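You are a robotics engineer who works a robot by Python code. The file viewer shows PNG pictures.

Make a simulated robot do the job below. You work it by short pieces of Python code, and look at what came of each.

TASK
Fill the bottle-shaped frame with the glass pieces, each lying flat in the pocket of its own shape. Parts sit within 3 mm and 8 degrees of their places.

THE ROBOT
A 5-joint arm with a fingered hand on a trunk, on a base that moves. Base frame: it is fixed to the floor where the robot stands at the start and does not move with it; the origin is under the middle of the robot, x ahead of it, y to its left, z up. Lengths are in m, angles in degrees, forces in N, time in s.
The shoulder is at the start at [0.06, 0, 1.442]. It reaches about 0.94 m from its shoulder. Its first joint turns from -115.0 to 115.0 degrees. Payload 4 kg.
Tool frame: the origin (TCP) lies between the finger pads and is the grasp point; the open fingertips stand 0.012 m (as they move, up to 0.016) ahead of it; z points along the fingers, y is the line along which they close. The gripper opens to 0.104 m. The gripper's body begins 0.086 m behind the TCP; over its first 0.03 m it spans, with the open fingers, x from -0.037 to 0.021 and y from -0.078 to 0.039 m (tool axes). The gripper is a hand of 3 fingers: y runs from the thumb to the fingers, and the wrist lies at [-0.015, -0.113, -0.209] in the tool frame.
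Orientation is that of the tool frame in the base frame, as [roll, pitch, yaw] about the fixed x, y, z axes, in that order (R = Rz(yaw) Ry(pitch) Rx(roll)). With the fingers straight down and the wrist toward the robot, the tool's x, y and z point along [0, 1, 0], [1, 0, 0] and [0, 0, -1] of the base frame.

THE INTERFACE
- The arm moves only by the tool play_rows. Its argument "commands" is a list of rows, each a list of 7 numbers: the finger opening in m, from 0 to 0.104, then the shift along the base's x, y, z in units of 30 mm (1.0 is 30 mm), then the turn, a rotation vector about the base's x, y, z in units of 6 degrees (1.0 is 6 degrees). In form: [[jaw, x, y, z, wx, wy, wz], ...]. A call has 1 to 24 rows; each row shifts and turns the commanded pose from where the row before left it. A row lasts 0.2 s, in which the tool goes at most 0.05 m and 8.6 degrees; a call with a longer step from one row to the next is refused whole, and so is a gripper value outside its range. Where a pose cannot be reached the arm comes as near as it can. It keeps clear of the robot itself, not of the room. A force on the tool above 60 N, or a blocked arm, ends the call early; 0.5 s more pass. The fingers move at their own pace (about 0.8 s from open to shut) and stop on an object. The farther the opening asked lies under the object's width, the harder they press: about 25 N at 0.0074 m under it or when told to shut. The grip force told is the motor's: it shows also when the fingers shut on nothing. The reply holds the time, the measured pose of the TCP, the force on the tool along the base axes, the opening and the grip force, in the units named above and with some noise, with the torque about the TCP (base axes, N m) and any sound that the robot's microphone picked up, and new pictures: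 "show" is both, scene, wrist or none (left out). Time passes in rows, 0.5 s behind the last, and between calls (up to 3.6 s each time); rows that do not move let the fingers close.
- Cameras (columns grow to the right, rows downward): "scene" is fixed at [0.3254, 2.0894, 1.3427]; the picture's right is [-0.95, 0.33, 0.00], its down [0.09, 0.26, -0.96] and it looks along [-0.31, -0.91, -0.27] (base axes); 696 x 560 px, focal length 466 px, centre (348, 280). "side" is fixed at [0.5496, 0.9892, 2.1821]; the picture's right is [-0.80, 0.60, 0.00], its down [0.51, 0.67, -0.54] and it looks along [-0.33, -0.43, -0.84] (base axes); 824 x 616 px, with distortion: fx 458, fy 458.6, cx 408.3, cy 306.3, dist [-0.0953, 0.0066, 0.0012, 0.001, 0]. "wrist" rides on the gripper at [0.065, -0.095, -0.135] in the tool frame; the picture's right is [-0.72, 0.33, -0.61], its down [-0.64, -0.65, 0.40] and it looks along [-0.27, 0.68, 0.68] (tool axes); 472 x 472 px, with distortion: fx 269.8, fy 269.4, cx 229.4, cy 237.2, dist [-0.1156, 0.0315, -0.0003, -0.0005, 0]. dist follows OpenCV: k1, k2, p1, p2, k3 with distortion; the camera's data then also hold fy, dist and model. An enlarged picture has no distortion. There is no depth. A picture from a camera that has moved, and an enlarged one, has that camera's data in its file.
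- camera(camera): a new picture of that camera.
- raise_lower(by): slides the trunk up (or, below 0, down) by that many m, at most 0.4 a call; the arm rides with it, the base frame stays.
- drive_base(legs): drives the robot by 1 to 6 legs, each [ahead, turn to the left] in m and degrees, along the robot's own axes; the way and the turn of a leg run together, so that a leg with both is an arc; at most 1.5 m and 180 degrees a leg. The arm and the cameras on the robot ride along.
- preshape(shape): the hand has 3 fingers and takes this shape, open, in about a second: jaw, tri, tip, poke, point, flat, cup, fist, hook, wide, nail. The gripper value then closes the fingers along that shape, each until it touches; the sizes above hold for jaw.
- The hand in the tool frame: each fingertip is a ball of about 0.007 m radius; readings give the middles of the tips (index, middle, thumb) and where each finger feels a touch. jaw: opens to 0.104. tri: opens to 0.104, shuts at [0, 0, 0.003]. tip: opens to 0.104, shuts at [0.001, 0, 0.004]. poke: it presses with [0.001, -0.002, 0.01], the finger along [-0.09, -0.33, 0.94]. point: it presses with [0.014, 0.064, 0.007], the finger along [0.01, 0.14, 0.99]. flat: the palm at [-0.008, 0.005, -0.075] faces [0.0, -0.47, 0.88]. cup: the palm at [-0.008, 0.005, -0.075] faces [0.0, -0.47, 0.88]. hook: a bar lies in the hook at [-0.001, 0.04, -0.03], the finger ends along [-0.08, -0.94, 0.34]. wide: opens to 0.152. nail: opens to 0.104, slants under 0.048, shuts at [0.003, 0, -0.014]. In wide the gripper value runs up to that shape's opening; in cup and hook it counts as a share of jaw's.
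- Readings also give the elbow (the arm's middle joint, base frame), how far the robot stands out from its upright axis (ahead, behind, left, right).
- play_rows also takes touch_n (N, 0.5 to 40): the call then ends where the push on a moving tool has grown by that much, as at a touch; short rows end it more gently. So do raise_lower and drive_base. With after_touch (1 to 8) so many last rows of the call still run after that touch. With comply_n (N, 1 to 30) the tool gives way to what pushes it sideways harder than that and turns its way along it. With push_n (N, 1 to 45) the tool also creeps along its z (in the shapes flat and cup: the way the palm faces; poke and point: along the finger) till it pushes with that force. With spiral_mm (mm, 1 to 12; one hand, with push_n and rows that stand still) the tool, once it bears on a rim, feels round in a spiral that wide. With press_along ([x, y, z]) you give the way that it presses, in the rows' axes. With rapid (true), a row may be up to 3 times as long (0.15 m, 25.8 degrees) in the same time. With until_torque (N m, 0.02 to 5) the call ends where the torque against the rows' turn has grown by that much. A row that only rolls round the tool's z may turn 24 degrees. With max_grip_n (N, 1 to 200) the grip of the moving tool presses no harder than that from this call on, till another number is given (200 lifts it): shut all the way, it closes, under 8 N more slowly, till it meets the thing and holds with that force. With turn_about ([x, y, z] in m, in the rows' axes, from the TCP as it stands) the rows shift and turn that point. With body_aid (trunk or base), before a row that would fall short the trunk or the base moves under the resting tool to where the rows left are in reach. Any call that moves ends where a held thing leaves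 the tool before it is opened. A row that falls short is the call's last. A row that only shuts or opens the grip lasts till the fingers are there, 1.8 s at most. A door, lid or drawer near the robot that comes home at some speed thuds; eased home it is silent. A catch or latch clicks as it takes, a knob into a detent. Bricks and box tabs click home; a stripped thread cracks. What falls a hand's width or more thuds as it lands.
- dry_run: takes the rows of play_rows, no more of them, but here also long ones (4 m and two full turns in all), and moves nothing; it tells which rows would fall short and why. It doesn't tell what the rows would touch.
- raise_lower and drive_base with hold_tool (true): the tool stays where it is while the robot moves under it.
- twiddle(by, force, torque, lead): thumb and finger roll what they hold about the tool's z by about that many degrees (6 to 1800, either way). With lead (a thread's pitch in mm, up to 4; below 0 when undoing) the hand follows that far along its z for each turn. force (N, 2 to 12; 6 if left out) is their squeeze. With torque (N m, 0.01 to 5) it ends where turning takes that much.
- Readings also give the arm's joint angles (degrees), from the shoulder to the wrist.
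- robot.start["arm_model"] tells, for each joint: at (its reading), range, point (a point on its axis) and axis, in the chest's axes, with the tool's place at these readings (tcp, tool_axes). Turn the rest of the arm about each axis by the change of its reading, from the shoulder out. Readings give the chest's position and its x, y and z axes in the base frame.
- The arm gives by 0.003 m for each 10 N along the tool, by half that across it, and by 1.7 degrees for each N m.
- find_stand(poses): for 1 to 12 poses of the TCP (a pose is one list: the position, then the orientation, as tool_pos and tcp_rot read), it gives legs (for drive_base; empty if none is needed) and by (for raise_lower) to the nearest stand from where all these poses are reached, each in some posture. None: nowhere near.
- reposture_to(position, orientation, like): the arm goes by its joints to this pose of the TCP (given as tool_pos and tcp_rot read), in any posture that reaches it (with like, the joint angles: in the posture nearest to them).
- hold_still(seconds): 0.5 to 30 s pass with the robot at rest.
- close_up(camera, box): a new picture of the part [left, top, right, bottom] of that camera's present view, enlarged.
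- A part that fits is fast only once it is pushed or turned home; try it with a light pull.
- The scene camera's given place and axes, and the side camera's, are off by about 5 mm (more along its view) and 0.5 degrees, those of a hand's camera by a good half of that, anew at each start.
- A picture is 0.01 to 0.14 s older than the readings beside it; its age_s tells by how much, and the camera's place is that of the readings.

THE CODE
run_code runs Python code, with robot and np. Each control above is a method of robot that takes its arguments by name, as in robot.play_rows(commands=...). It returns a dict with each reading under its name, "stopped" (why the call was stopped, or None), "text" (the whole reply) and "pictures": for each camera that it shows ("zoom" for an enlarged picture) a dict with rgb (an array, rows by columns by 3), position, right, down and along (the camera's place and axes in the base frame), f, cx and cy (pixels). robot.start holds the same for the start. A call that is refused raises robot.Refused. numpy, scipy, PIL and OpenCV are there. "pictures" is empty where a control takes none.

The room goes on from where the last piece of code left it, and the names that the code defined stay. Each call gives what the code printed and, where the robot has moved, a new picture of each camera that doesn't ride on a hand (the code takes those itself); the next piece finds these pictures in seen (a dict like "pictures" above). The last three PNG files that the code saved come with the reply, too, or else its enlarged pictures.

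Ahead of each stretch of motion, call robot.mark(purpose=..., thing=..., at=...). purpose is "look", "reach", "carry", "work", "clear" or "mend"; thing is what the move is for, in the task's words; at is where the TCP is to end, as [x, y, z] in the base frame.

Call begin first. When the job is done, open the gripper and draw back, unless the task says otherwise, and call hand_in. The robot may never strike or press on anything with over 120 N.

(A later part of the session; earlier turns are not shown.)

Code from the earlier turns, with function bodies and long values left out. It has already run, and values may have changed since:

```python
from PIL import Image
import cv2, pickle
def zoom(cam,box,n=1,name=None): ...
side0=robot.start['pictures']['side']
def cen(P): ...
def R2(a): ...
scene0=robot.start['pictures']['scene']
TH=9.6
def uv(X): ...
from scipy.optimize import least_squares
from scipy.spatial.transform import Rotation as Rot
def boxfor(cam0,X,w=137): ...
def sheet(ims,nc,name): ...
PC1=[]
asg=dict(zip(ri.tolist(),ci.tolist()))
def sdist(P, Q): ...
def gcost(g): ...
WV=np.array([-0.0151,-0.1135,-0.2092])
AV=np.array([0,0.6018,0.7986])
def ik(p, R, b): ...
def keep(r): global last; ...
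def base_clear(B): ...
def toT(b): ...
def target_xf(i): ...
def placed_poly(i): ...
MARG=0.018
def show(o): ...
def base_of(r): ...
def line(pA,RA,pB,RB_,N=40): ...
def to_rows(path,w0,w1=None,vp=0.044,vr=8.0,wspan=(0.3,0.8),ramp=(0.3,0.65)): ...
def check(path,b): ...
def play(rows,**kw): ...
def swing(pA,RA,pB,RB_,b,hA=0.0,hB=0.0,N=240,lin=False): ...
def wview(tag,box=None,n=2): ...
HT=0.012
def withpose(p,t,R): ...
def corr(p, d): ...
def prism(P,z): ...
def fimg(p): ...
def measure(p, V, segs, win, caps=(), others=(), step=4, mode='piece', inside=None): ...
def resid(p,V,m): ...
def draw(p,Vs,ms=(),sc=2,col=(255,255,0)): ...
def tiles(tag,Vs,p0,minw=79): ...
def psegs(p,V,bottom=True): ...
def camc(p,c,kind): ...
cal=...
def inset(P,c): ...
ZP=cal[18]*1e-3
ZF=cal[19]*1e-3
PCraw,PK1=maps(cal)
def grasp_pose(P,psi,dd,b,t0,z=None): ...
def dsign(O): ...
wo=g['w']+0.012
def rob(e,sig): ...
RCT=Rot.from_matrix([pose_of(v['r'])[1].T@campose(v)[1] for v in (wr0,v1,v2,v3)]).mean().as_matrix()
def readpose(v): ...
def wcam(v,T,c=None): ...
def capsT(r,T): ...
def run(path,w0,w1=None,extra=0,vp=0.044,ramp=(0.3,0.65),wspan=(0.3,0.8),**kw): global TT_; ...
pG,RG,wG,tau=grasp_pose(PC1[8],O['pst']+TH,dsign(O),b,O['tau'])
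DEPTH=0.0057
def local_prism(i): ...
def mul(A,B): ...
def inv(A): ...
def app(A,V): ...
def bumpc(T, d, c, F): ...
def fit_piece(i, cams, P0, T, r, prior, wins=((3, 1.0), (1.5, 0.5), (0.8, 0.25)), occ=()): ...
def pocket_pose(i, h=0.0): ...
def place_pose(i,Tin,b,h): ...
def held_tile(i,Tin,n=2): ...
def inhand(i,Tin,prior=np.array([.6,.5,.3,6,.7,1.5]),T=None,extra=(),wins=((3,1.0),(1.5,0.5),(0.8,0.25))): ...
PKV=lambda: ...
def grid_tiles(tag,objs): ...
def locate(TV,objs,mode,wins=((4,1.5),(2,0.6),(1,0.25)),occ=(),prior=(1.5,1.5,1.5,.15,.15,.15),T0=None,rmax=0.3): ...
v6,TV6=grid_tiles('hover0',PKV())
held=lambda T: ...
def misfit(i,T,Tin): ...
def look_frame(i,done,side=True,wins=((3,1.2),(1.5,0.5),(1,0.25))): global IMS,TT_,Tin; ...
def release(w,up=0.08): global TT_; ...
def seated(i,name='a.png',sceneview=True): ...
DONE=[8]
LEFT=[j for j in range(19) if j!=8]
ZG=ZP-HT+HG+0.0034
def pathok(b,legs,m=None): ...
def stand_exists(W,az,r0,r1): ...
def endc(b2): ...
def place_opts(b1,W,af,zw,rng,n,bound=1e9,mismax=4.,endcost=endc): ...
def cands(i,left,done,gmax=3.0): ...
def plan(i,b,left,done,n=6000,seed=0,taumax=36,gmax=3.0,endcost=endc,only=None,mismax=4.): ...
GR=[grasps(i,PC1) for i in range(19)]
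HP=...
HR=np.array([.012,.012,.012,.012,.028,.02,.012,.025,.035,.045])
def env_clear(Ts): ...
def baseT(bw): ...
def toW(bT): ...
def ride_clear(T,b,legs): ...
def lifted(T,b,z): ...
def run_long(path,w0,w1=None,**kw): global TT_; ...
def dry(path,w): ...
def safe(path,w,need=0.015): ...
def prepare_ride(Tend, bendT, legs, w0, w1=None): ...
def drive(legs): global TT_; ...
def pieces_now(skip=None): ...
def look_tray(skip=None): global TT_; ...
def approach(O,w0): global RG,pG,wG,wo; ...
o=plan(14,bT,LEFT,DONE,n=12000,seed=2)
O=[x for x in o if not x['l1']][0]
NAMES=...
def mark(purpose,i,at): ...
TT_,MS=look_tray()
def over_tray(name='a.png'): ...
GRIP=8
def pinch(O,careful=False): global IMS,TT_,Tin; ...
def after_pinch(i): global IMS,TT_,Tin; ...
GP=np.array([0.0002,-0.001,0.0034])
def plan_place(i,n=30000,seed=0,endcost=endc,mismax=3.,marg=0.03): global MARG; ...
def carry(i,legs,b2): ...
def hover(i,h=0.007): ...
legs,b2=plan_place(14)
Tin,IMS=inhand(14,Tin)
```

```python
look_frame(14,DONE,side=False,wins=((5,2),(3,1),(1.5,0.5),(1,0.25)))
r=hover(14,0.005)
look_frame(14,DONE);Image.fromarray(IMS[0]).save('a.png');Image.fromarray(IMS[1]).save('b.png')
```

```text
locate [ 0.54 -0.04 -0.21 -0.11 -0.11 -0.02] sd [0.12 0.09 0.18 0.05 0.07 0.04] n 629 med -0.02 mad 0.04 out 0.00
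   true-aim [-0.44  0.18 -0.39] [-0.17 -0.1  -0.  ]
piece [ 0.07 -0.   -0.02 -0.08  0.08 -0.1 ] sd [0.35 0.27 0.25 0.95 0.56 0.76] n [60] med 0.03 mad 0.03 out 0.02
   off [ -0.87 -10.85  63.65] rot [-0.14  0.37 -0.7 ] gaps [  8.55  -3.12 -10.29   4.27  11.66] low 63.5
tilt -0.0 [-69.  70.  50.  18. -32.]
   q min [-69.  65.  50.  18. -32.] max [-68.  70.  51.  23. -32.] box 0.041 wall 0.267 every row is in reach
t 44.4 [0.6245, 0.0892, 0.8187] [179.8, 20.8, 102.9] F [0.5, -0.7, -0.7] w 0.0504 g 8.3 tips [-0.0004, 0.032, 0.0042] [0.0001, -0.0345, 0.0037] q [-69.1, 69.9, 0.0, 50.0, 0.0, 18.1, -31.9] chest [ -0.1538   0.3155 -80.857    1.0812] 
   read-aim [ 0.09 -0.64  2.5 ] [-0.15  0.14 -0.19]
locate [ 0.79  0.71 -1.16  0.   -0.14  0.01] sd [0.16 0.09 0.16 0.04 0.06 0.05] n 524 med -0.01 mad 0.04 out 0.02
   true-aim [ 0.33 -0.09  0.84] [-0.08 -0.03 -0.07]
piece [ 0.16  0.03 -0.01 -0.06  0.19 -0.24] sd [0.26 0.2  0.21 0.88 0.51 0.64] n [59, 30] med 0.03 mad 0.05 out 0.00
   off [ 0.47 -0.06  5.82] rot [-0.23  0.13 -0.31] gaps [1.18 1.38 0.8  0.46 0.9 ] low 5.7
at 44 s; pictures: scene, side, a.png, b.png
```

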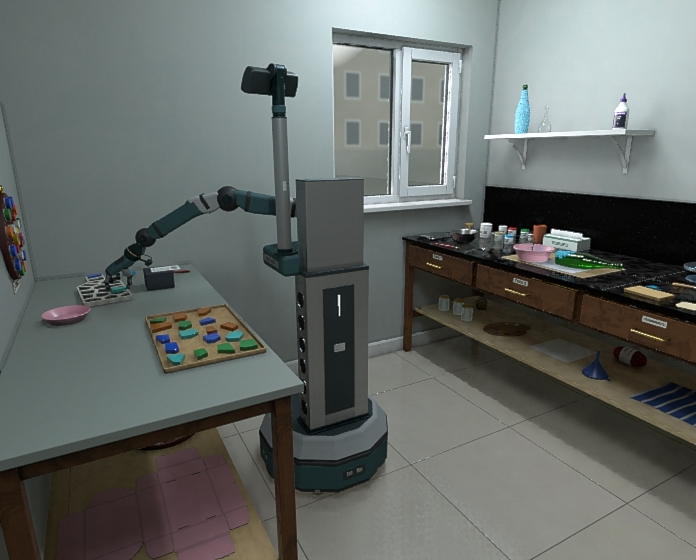

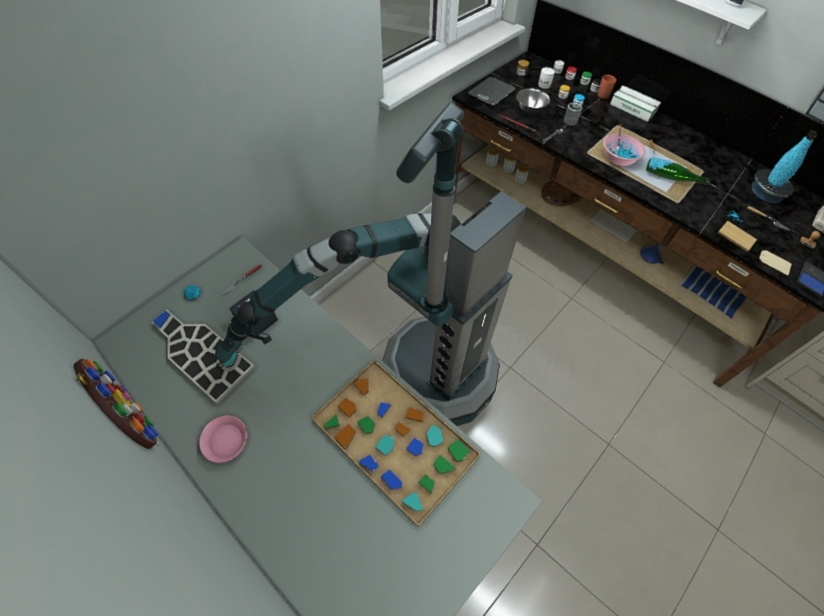

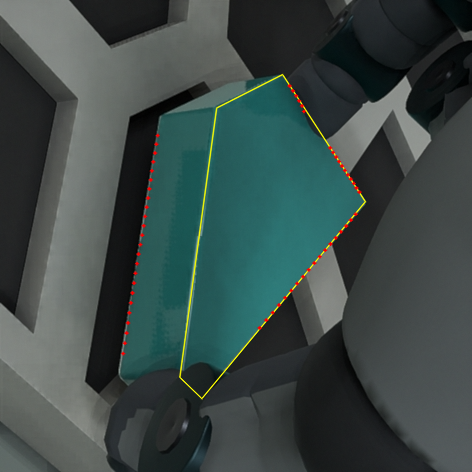

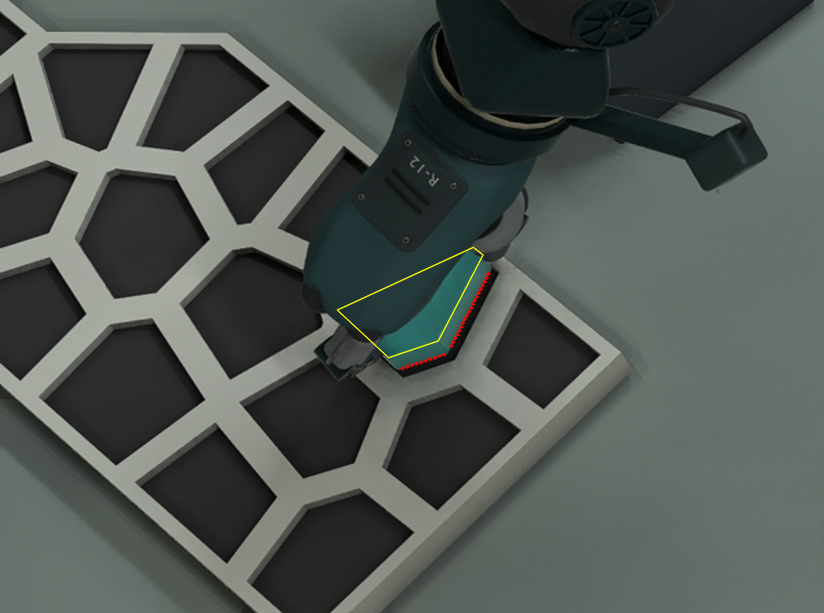

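```python
def insert(i,gain=0.7,depth=0.0026):
    global TT_,Tin
    P=mul(TT_,Tin);V=app(P,local_prism(i));n=len(V)//2;Pp=pocket_pose(i);off=V[n:].mean(0)-app(Pp,local_prism(i))[n:].mean(0)
    dz=off[2]+depth;lat=-gain*off[:2];k=int(np.ceil(dz/0.0016))
    rows=[[0.0,*(map(float,lat/0.03) if j==0 else (0,0)),float(-dz/k/0.03),0,0,0] for j in range(k)]+[[0.0,0,0,0,0,0,0]]
    r=play(rows,touch_n=2.2);TT_=(TT_[0]+np.r_[lat,-dz],TT_[1])
    T0=TT_;return look_in(i)
def look_in(i):
    global TT_,Tin,IMS
    objs,occ0=frame_objs(DONE);v,TV=grid_tiles('f',objs)
    T,MS=locate(TV,objs,'pocket',occ=lambda T:occ0+[app(mul(T,Tin),local_prism(i))],prior=(3,3,3,.2,.2,.2),wins=((3,1.2),(1.5,0.5),(1,0.25)));TT_=T
    z=held_tile(i,Tin);fimg(z);pp=wcam(z,T)
    global psegs
    ps=psegs;psegs=lambda p,V,bottom=True:ps(p,V,False)
    try: P,MS=fit_piece(i,[pp],mul(T,Tin),T,last,np.array([.5,.4,.3,3,.7,1.]),wins=((2,0.7),(0.8,0.25)))
    finally: psegs=ps
    V=app(P,local_prism(i));n=len(V)//2;IMS=[draw(pp,[V[:n]],MS,sc=1)];g,low=misfit(i,T,mul(inv(T),P))
    return V[n:,2].max()-ZF
def frame_objs(done):
    occ0=[prism(inset(PK1[asg[j]],-0.0003),ZF-DEPTH+HT+0.0003) for j in done]
    for V in occ0: V[len(V)//2:,2]=ZF
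    return {j:V for j,V in PKV().items() if j not in [asg[k] for k in done]},occ0
def finish(i,extra=0.004,up=0.04):
    mark('clear',i,TT_[0]+[0,0,up]);release(wG+extra,up);seated(i,'b.png');DONE.append(i);LEFT.remove(i)
hi=insert(14);print('highest corner %.1f'%(hi*1e3));Image.fromarray(IMS[0]).save('a.png')
if hi<-0.0007: finish(14)
```

```text
t 46.2 [0.6243, 0.0908, 0.8105] [179.5, 20.7, 102.9] F [-0.8, -0.8, 1.0] w 0.0498 g 8.3 tips [0.001, 0.0304, 0.0031] [-0.0014, -0.034, 0.0027] q [-69.1, 70.5, 0.0, 49.9, 0.0, 17.5, -31.8] chest [ -0.1539   0.3155 -80.8627   1.0812] STOP stopped in row 7: the force on the tool changed by as much as was asked; the commanded pose now lies on the row's line, as far along as the tool got
locate [ 0.5  -0.94 -0.02 -0.03 -0.04 -0.  ] sd [0.16 0.09 0.16 0.04 0.06 0.05] n 505 med -0.01 mad 0.05 out 0.01
piece [-0.2  -0.2   0.06 -1.08  0.14  0.11] sd [0.36 0.33 0.26 1.35 0.62 0.73] n [30] med -0.00 mad 0.05 out 0.00
   off [ 0.23  0.13 -0.81] rot [-1.29 -0.1  -0.2 ] gaps [0.92 1.21 1.03 0.66 0.78] low -1.3
highest corner -0.3
at 46 s; pictures: scene, side, a.png
```

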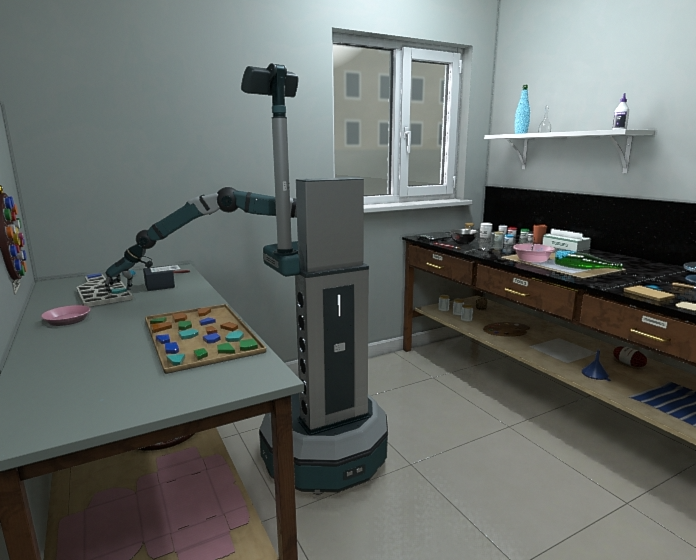

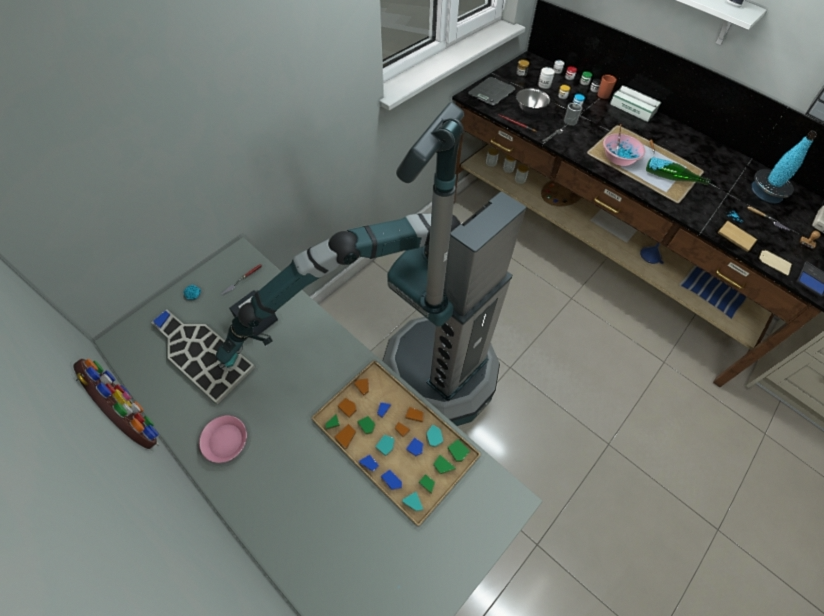

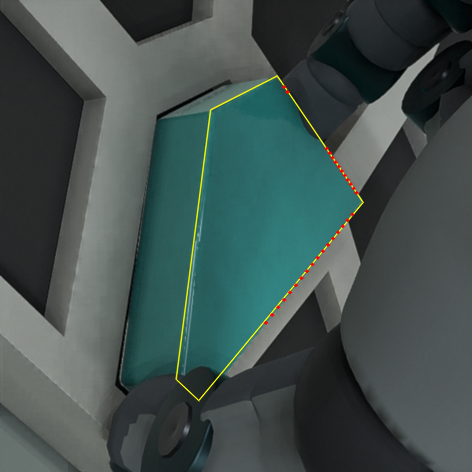

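```python
P0=mul(TT_,Tin);V=app(P0,local_prism(14));n=5
a=camc(zoom('side',boxfor(side0,P0[0],45),n=2),cal,'side');c_=camc(zoom('scene',boxfor(scene0,P0[0],36),n=2),cal,'scene')
Image.fromarray(draw(a,[V[:n]],sc=1)).save('a.png');Image.fromarray(c_['rgb']).resize((1044,840)).save('b.png')
z1=wview('x',[160,225,239,304]);z2=wview('x',[160,290,239,369]);z3=wview('x',[205,215,284,294]);sheet([z1['rgb'],z2['rgb'],z3['rgb']],3,'c.png');print(last.get('touch'),last['wrist_torque'])
```

```text
[[0.0004, 0.0287, 0.0065], None, [-0.0009, -0.0288, 0.0019]] [0.01, -0.02, -0.03]
at 46 s; pictures: a.png, b.png, c.png
```

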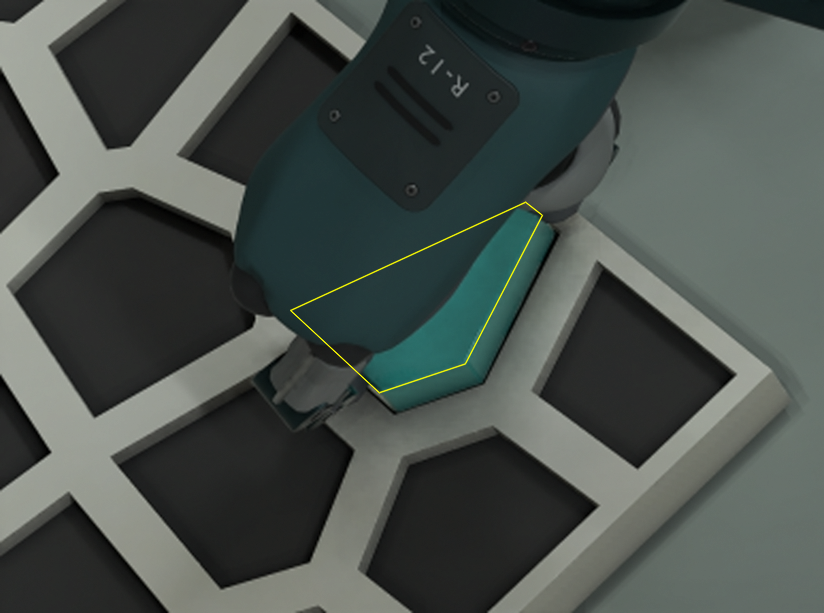

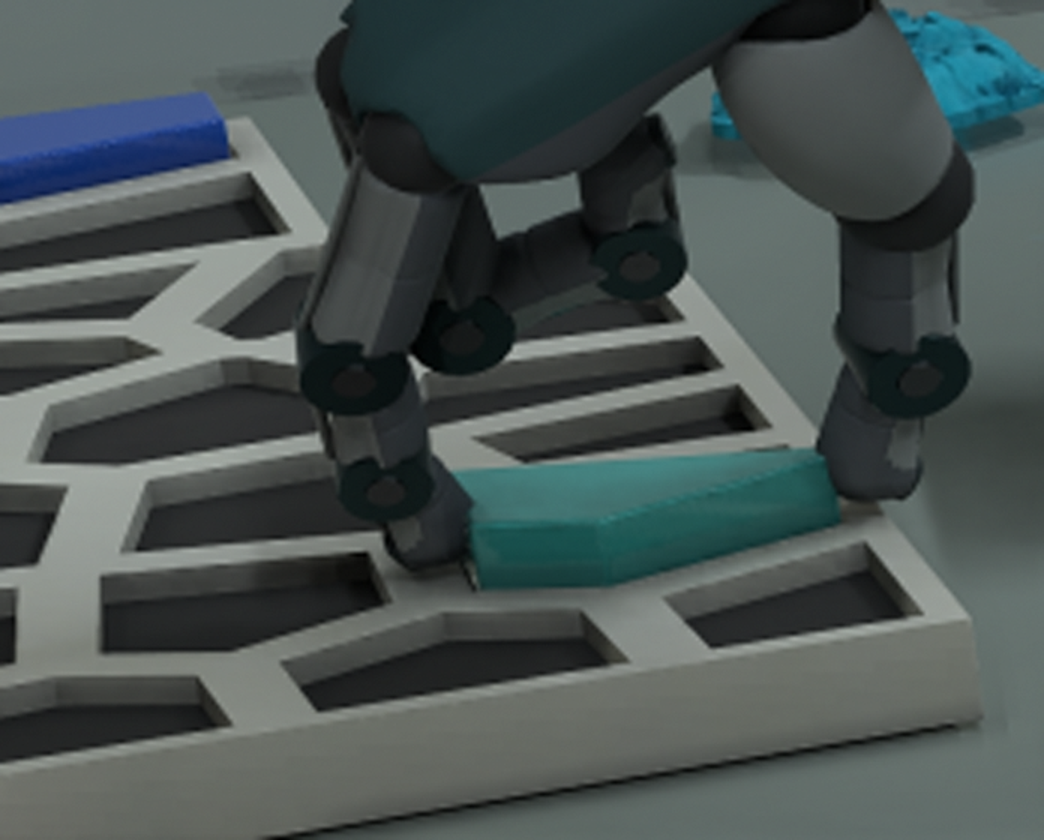

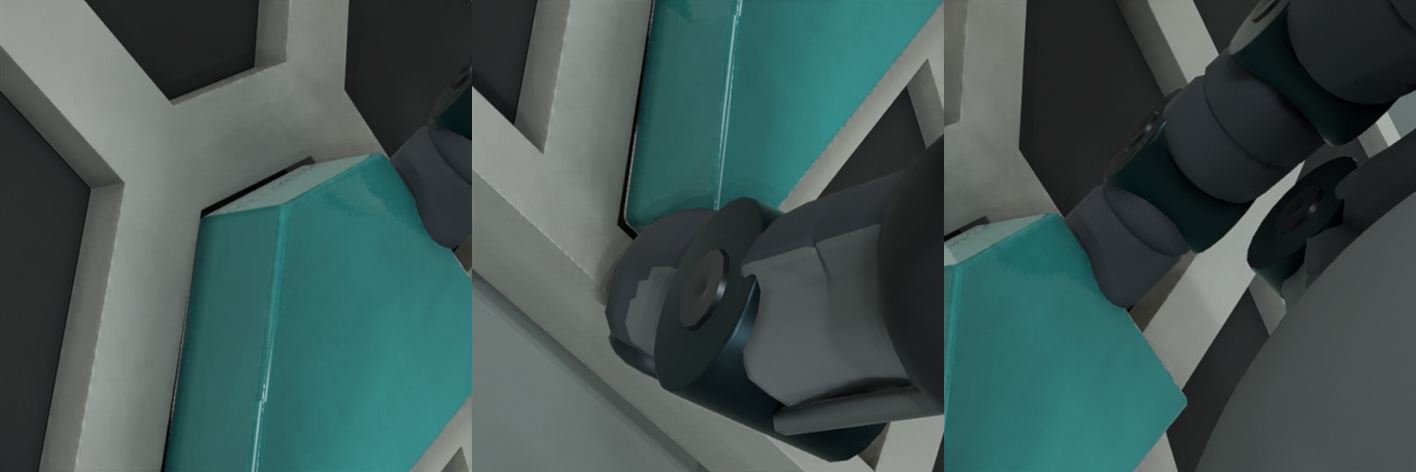

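```python
finish(14);HG=0.0107;ZG=ZP-HT+HG+0.0034
bT=toT(base_of(last));PL={}
for i in LEFT:
    o=plan(i,bT,LEFT,DONE,n=4000);PL[i]=o
    show(o[0]) if o else print(i,'none')
```

```text
t 48.5 [0.6243, 0.0907, 0.8505] [179.7, 20.7, 103.0] F [-0.6, -0.9, 0.1] w 0.0602 g 0.0 tips [-0.0002, 0.0375, 0.004] [0.0, -0.0371, 0.0033] q [-69.1, 66.3, 0.0, 51.4, 0.0, 20.3, -31.9] chest [ -0.1536   0.3155 -80.857    1.0812] 
p0 cost 16.8 g 1.6(a14 off3 vm5 cl9) tau -31 flip 0 psf 35 az 31/1 rho 0.58/0.62 mis 1.2 [[-0.1, 18.48]] [ -0.11   0.43 -71.98] [[0.59, -30.02]] [  -0.08   -0.15 -101.99]
p1 cost 24.3 g 0.9(a17 off1 vm8 cl15) tau 24 flip 0 psf -39 az -80/-11 rho 0.65/0.65 mis 0.0 [[-0.61, 0.61], [-0.79, -95.01]] [   0.42    1.43 -184.85] [[0.8, 63.02], [1.23, 79.72]] [ -0.1   -0.04 -42.11]
p2 cost 34.3 g 0.7(a9 off4 vm10 cl13) tau -3 flip 0 psf -1 az -101/-5 rho 0.61/0.63 mis 0.0 [[0.0, -119.25], [0.58, -56.11], [1.44, -135.16]] [   0.61    1.32 -400.98] [[-1.04, 108.67], [-1.2, 57.32], [0.0, 177.36]] [ -0.13  -0.04 -57.62]
3 none
4 none
5 none
p6 cost 7.0 g 0.3(a3 off1 vm14 cl7) tau -3 flip 0 psf 2 az -11/-2 rho 0.45/0.63 mis 0.0 [[-0.29, 0.6]] [ -0.1    0.63 -89.85] [[0.57, 7.68]] [ -0.06   0.06 -82.18]
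p7 cost 26.5 g 0.6(a10 off3 vm7 cl22) tau 20 flip 0 psf -15 az -66/9 rho 0.63/0.58 mis 0.0 [[-1.22, 7.23], [0.39, 68.73]] [  0.07   1.27 -14.5 ] [[-0.85, -28.37], [0.48, -30.58], [1.48, -3.37]] [ -0.04  -0.15 -76.83]
p9 cost 10.8 g 0.0(a3 off0 vm13 cl14) tau -7 flip 1 psf 7 az -7/-3 rho 0.64/0.54 mis 0.0 [[-0.53, -10.69]] [  -0.05    0.86 -101.15] [[0.75, 21.65]] [ -0.05   0.12 -79.5 ]
p10 cost 9.8 g 0.0(a2 off0 vm12 cl14) tau -8 flip 1 psf 7 az -1/-3 rho 0.66/0.60 mis 0.0 [[-0.38, 17.85]] [ -0.15   0.71 -72.61] [[0.6, -15.89]] [ -0.06   0.12 -88.5 ]
p11 cost 16.7 g 1.1(a18 off1 vm14 cl11) tau 33 flip 1 psf -72 az 47/-36 rho 0.63/0.50 mis -2.1 [[0.15, 94.6]] [-0.    0.24  4.15] [] [-0.    0.24  4.15]
p12 cost 6.3 g 0.7(a14 off1 vm9 cl14) tau -3 flip 0 psf -6 az 16/-10 rho 0.40/0.58 mis 0.0 [[-0.04, 9.32]] [ -0.1    0.38 -81.14] [[0.27, -1.09]] [ -0.06   0.12 -82.22]
p13 cost 11.0 g 1.3(a20 off1 vm18 cl21) tau 25 flip 0 psf -69 az 8/-40 rho 0.34/0.66 mis -1.1 [] [ -0.1    0.34 -90.46] [[0.05, 87.5]] [-0.07  0.3  -2.96]
p15 cost 5.9 g 0.2(a7 off1 vm21 cl10) tau 0 flip 0 psf 0 az 24/1 rho 0.36/0.65 mis 0.0 [[-0.08, 31.13]] [ -0.12   0.41 -59.32] [[0.41, -31.99]] [ -0.02   0.02 -91.31]
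p16 cost 8.4 g 0.0(a2 off0 vm14 cl11) tau 5 flip 0 psf -8 az -26/-0 rho 0.33/0.63 mis 0.0 [[-0.56, -8.54]] [ -0.05   0.89 -99.  ] [[0.99, 17.18]] [ -0.06  -0.1  -81.82]
p17 cost 11.6 g 0.1(a6 off1 vm11 cl9) tau -7 flip 1 psf 0 az -12/-9 rho 0.58/0.65 mis 0.0 [[-0.56, -9.52]] [ -0.05   0.9  -99.98] [[0.89, 23.32]] [ -0.02   0.02 -76.66]
18 none
at 49 s; pictures: scene, side, b.png
```

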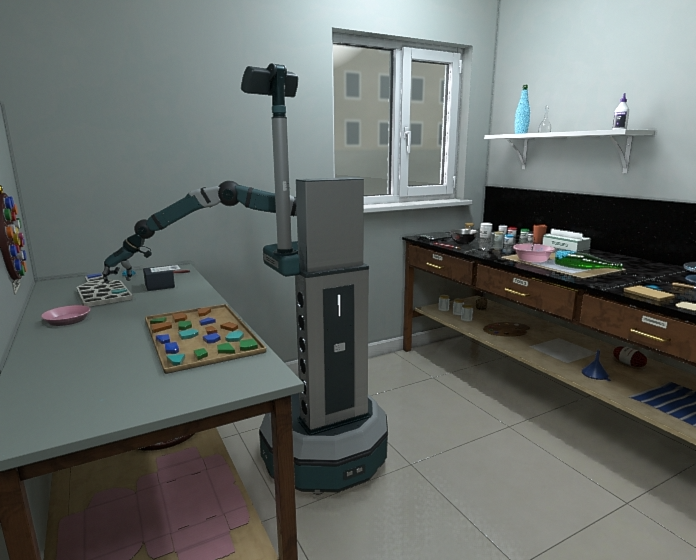

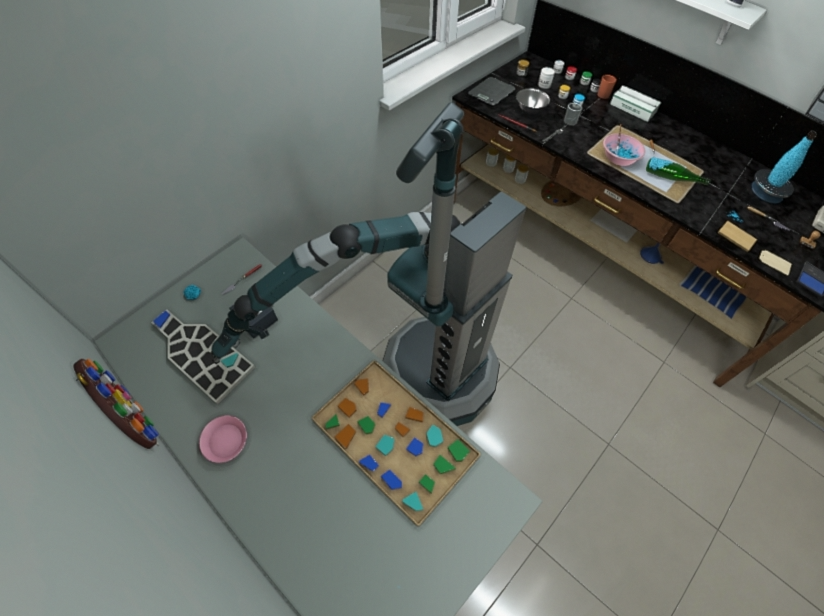

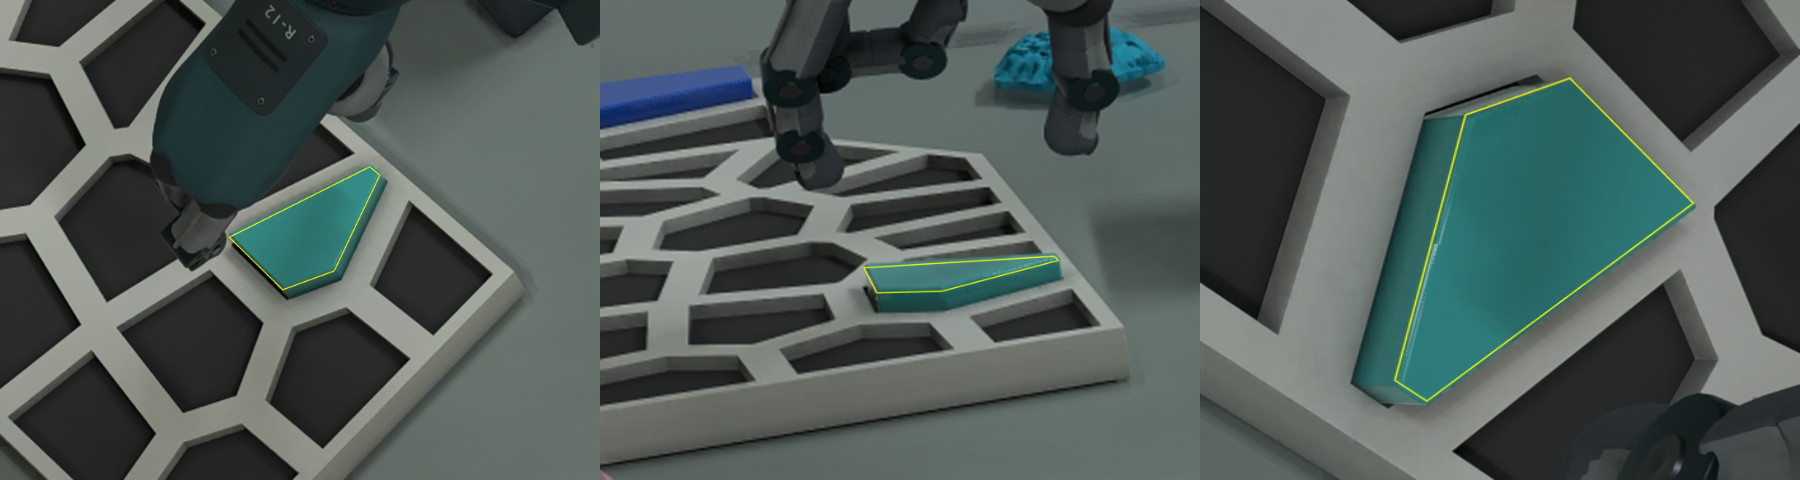

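```python
def cands(i,left,done,gmax=3.0):
    th,ca,cb=target_xf(i);G=[];nb=[placed_poly(j) for j in done]
    for g in GR[i]:
        cl=min(g['cl'][19] if not PUSH.get(i) else 1,min([g['cl'][j] for j in left if j!=i]+[1]))
        if cl<0.003: continue
        c=gcost(g)+max(0,0.005-cl)/0.002
        if c>gmax: continue
        Bf=(np.array([g['B1'],g['B2']])-ca)@R2(th).T+cb;psf=(g['al']+th-TH+110)%180-110
        if (Bf[0]-Bf[1])@R2(psf+TH)[:,0]<0: Bf=Bf[::-1]   # index first
        nbd=np.min([sdist(P,Bf)[0] for P in nb],0)-[0.007,0.009] if nb else np.ones(2)
        a=np.clip((0.002-nbd)/0.002,0,1);c+=0.2*a[0]+1.0*a[1]+1.2*a[0]*a[1];G.append((c,g,Bf,nbd,cl))
    return G
PUSH={};MARG=0.03
_show=show
def show(o): _show(o);print('      room index/thumb',(np.minimum(o['nbd'],0.05)*1e3).round(1))
def seated(i,name='b.png'):
    global psegs
    P0=pocket_pose(i,-DEPTH);VL=local_prism(i);V=app(P0,VL);n=len(V)//2
    cams=[camc(zoom('side',boxfor(side0,P0[0],90)),cal,'side'),camc(zoom('scene',boxfor(scene0,P0[0],60)),cal,'scene')]
    v=wview('s');T=readpose(v);tl_=tiles('s',{i:V},wcam(v,T))
    if tl_: cams.append(wcam(tl_[0],T))
    for c_ in cams: fimg(c_)
    ps=psegs;psegs=lambda p,V,bottom=True:ps(p,V,False)
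    try:
        Tq=(P0[0]-GP@T[1].T,T[1]);caps=capsT(last,T);d=np.zeros(6)
        for winmm,sig in((3,1),(1.5,0.4),(1,0.25)):
            V=app(bumpc(P0,d,P0[0],np.eye(3)),VL);MS=[measure(pp,V,psegs(pp,V),max(2,winmm*1e-3*pp['f']/np.linalg.norm(V[0]-pp['position'])),caps) for pp in cams[:2]]
            raw=lambda d:np.concatenate([resid(pp,app(bumpc(P0,d,P0[0],np.eye(3)),VL),m) for pp,m in zip(cams,MS) if len(m)])
            d=least_squares(lambda d:np.r_[rob(raw(d),sig),d/[.8,.8,3,4,4,1.5]],d).x
        print('seated? shift',d[:3].round(1),'tilt',d[3:].round(1),[len(m) for m in MS])
    except Exception as ex: print('seat fit failed',ex)
    finally: psegs=ps
    V=app(P0,VL);sheet([cv2.resize(draw(pp,[V[:n]],sc=1),(600,480)) for pp in cams],3,name)
_env=env_clear
def lowest(path): return np.array([(app(T,HP)[:,2]-HR).min() for T in path])
o=plan(17,bT,LEFT,DONE,n=15000,seed=3)
for x in o[:3]: show(x)
O=o[0]
def pick_target(O,bw):
    pG,RG,wG,tau=grasp_pose(PC1[O['i']],O['pst']+TH,dsign(O),bw,O['tau']);return (pG,RG),wG
Tg,w_=pick_target(O,toW(O['b1']));print(ik(*Tg,toW(O['b1'])),w_)
b=base_of(last);Tl=mul(baseT(b),mul(inv(baseT(toW(O['b1']))),Tg));path=swing(*TT_,*lifted(Tl,b,0.875),b,hA=0.065)
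print(check(path,b),env_clear(path[::4]),lowest(path).min(),len(to_rows(path,0.06,vp=0.048)),dry(path,0.06),ride_clear(path[-1],b,O['l1']))
```

```text
p17 cost 11.6 g 0.1(a6 off0 vm12 cl10) tau -7 flip 1 psf 0 az -13/-9 rho 0.60/0.66 mis 0.0 [[-0.57, -3.96]] [ -0.07   0.9  -94.42] [[0.88, 15.36]] [ -0.02   0.02 -79.07]
      room index/thumb [50. 50.]
p17 cost 11.6 g 0.1(a6 off0 vm12 cl10) tau -8 flip 1 psf 0 az -14/-10 rho 0.60/0.66 mis 0.0 [[-0.58, -4.51]] [ -0.07   0.91 -94.97] [[0.88, 16.0]] [ -0.03   0.04 -78.96]
      room index/thumb [50. 50.]
p17 cost 11.6 g 0.1(a6 off0 vm12 cl10) tau -7 flip 1 psf 0 az -13/-9 rho 0.65/0.66 mis 0.0 [[-0.58, 7.76]] [ -0.13   0.92 -82.7 ] [[0.9, -0.42]] [ -0.02   0.03 -83.11]
      room index/thumb [50. 50.]
(array([-81.5691,  59.9434,  72.198 ,  85.4304, 168.3859]), np.float64(-3.6019061165176525e-15)) 0.03981613083957675
q min [-82.  50.  52.  20. -32.] max [-69.  66.  74.  92. 168.] (np.float64(0.04113283443380886), np.float64(0.26702860159095243)) 0.8202847873884762 28 every row is in reach (np.float64(0.16613017799231908), np.float64(0.39878252235225337))
at 49 s; pictures: scene, side
```

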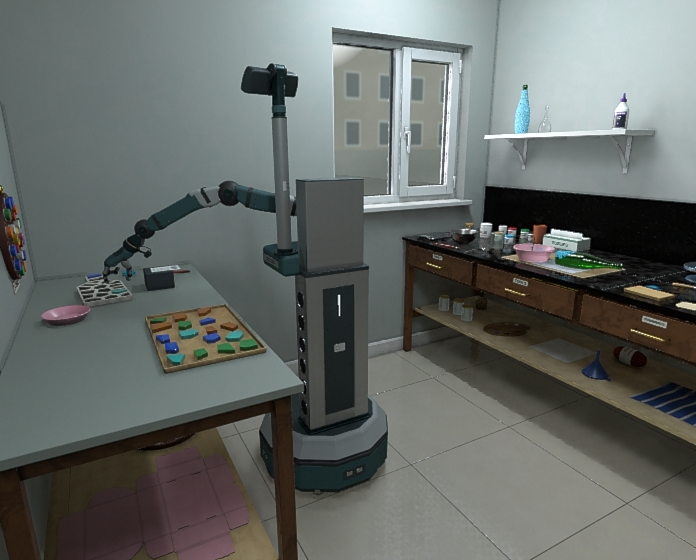

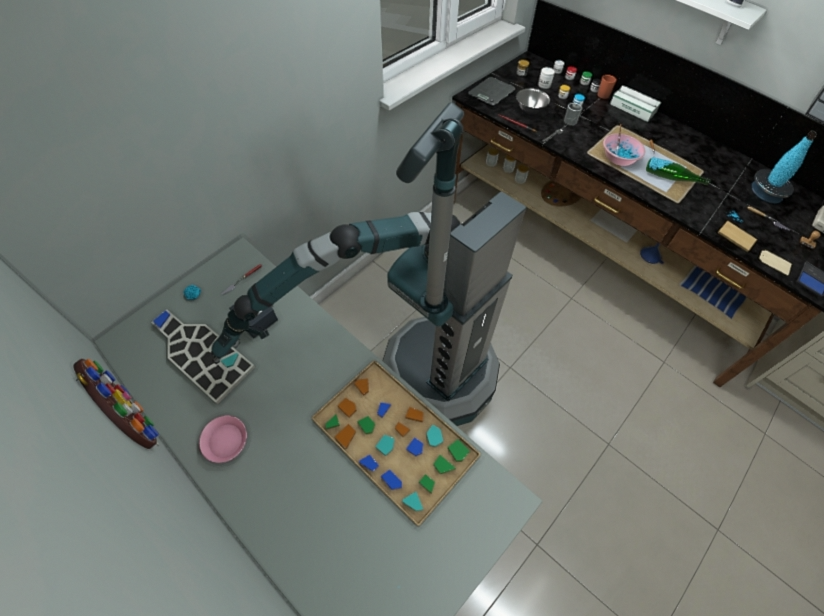

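```python
def prepare_ride(Tend,bendT,legs,w0,w1=None,fs=(1,0.85,0.7,0.55,0,0.4,0.25)):
    b=base_of(last);Tl=mul(baseT(b),mul(inv(baseT(toW(bendT))),Tend))
    for f in fs:
        for z in(0.878,0.93):
            A=lifted(TT_,b,max(z,TT_[0][2]) if f==0 else z);B=lifted(Tl,b,z);pp=swing(*A,*B,b,lin=True,N=21);T=pp[int(round(f*20))]
            asis=f==0 and TT_[0][2]>z-0.012
            if asis: T=TT_
            bx,wl=ride_clear(T,b,legs)
            if bx<0.035 or wl<0.06: continue
            if asis: print('ride as is, box %.2f wall %.2f'%(bx,wl));return
            path=line(*TT_,*T) if f==0 else swing(*TT_,*T,b,hA=max(0.0,0.9-TT_[0][2])*1.3,hB=0.0)
            c=check(path,b)
            if min(env_clear(path[::4]))<0.02 or 'q min' not in c or 'LIMIT' in c or len(to_rows(path,w0,vp=0.0495,vr=8.4,ramp=(0.4,0.8)))>24: continue
            print('ride f',f,'z',z,'box %.2f wall %.2f'%(bx,wl));safe(path,w0);run_long(path,w0,w1);return
    raise Exception('no ride pose')
def approach(O,w0):
    global wo,pG,RG,wG
    i=O['i'];b=base_of(last)
    pG,RG,wG,tau=grasp_pose(PC1[i],O['pst']+TH,dsign(O),b,O['tau']);wo=wG+2*min(0.006,max(O['cl']-0.0015,0.002))
    if abs(wo-w0)<0.0032 and wo!=w0: wo=w0 if wG+0.007<w0<wG+2*(O['cl']-0.001) else wo
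    print('grasp tau %.1f w %.1f open %.1f'%(tau,wG*1e3,wo*1e3),ik(pG,RG,b)[0].round(0))
    pB=pG+[0,0,0.016];far=np.linalg.norm((pB-TT_[0])[:2])+0.2*Rot.from_matrix(RG@TT_[1].T).magnitude()
    path=swing(*TT_,pB,RG,b,hA=(max(0.0,0.89-TT_[0][2])*1.3 if far>0.08 else -0.01),hB=0.08 if far>0.08 else 0.025)
    lw=lowest(path);assert lw.min()>min(lw[-1],lw[0])-0.001,lw.min()
    safe(path,w0);n=len(to_rows(path,w0,vp=0.048))
    return run(path,w0,wo,vp=0.048 if far>0.08 else 0.03,extra=1) if n<24 else run_long(path,w0,wo)
def fetch(O,w0,fs=None):
    global TT_
    i=O['i'];Tg,w_=pick_target(O,toW(O['b1']));mark('reach',i,Tg[0])
    if O['l1']:
        prepare_ride(Tg,O['b1'],O['l1'],w0,fs=fs or ((0.5,0.7,0.35,1,0) if O['flip'] else (0,1,0.7,0.5,0.3)));drive(O['l1'])
    approach(O,w0);TT_,_=look_tray();over_tray()
O=o[1];fetch(O,wG+0.004)
```

```text
ride f 0.5 z 0.878 box 0.07 wall 0.34
   q min [-71.  54.  52.  20. -32.] max [-69.  66.  65.  59.  68.] box 0.041 wall 0.267 every row is in reach
t 52.2 [0.4872, 0.1868, 0.8788] [-143.8, -2.0, 12.6] F [0.1, -0.1, 0.1] w 0.0602 g 0.0 tips [-0.0002, 0.0375, 0.004] [0.0, -0.0371, 0.0033] q [-71.1, 53.9, 0.0, 64.8, 0.0, 59.2, 67.7] chest [ -0.1537   0.3155 -80.857    1.0812] 
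   read-aim [-1.12  1.03  0.8 ] [0.03 0.06 0.07]
t 55.5 [0.4069, 0.6954, 0.8794] [-143.8, -2.0, 7.9] F [0.1, 0.2, 0.1] w 0.0602 g 0.1 tips [-0.0002, 0.0375, 0.004] [0.0, -0.0371, 0.0033] q [-71.0, 53.8, 0.0, 64.9, 0.0, 59.2, 67.5] chest [ -0.2232   0.8761 -85.5609   1.0819] 
   landed [ -0.074   0.901 -95.161] error [ -2. -10.] -0.2 clear 0.046
grasp tau -6.7 w 39.8 open 51.8 [-83.  60.  72.  85. 169.]
   q min [-83.  50.  64.  59.  68.] max [-71.  58.  74.  88. 169.] box 0.586 wall 0.346 every row is in reach
t 58.9 [0.2658, 0.7852, 0.8162] [179.8, 6.8, -84.0] F [0.2, 0.2, 0.1] w 0.0514 g 0.0 tips [-0.0008, 0.0329, 0.0041] [0.0002, -0.0347, 0.0032] q [-82.6, 57.6, 0.0, 73.6, 0.0, 86.4, 168.8] chest [ -0.2225   0.8782 -85.538    1.0812] 
   read-aim [-0.76  0.95  0.37] [0.06 0.21 0.02]
locate [-1.31 -0.66 -0.29  0.01 -0.07  0.01] sd [0.12 0.09 0.18 0.07 0.09 0.05] n 394 med 0.04 mad 0.08 out 0.01
   true-aim [-1.97  1.05 -0.12]
at 59 s; pictures: scene, side, a.png
```

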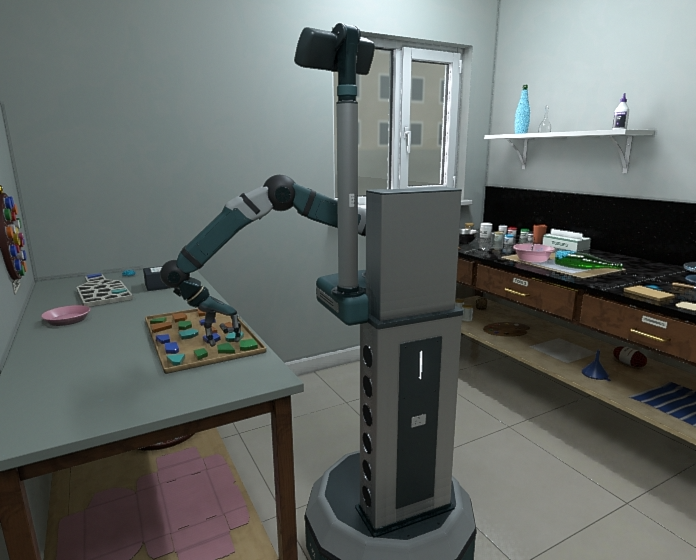

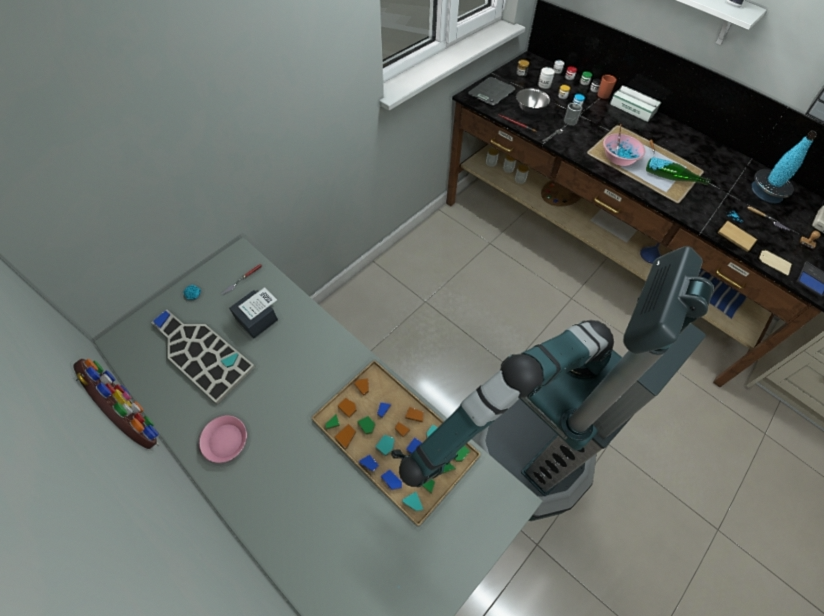

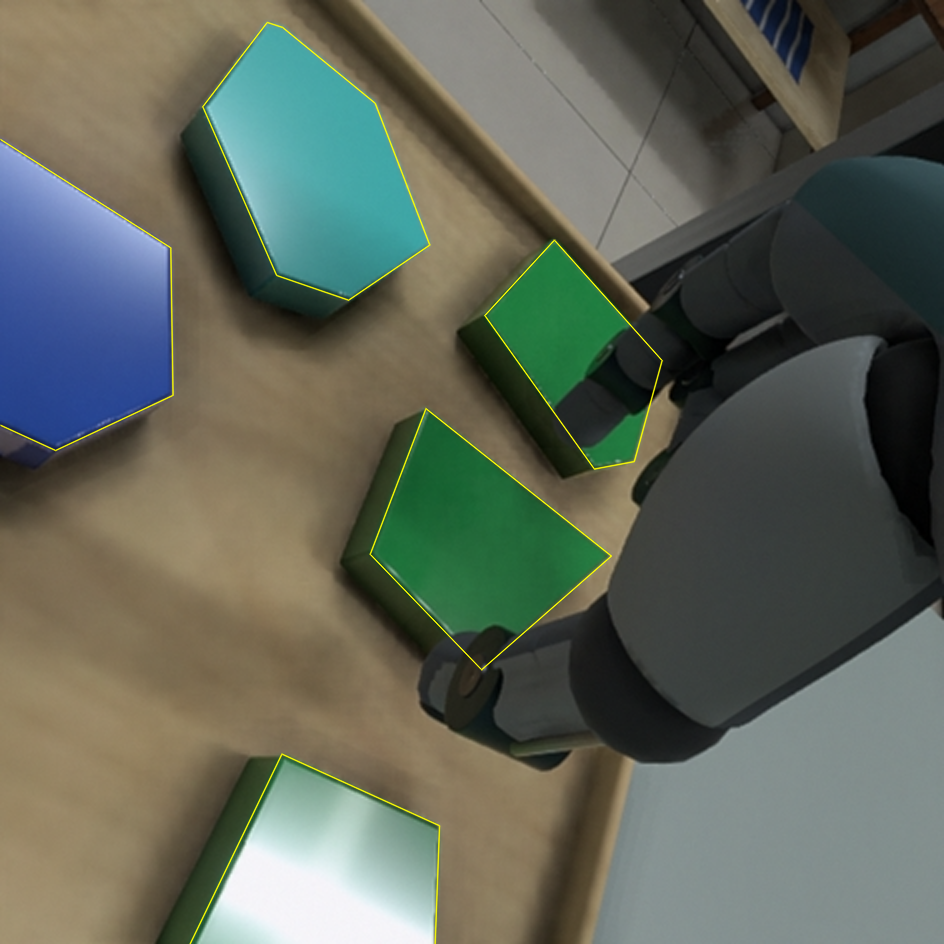

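```python
cal[12:15]+=corr(withpose(v6,np.zeros(3),RCT),cal[12:18])['right']*0  # no-op keeps shape
cal[12:15]+=RCT.T@np.array([0,1.0,0]);GP=np.array([0.0002,0.0,0.0034])
TT_=(TT_[0]-TT_[1]@np.array([0,0.001,0]),TT_[1]);pG,RG,wG,tau=grasp_pose(PC1[17],O['pst']+TH,dsign(O),base_of(last),O['tau'])
pinch(O)
```

```text
t 61.3 [0.2674, 0.7836, 0.8001] [179.9, 6.8, -84.1] F [0.7, -1.2, 0.3] w 0.0349 g 8.1 tips [0.0002, 0.0242, 0.0047] [0.0008, -0.0277, 0.0035] q [-82.4, 59.7, 0.0, 72.4, 0.0, 85.5, 168.6] chest [ -0.2225   0.8781 -85.538    1.0812] 
   touch [[0.001, 0.0182, 0.0037], None, [-0.0014, -0.0205, 0.003]]
locate [ 0.22 -0.07  0.15  0.02 -0.07  0.12] sd [0.15 0.09 0.19 0.07 0.08 0.06] n 312 med 0.01 mad 0.07 out 0.00
   true-aim [-0.08 -0.46 -0.04]
piece [-0.61 -0.48 -0.    0.04  0.04  0.02] sd [0.21 0.2  0.23 0.48 0.38 0.49] n [52, 8] med 0.00 mad 0.04 out 0.02
   pinch height over underside 10.7
at 61 s; pictures: scene, side, a.png
```

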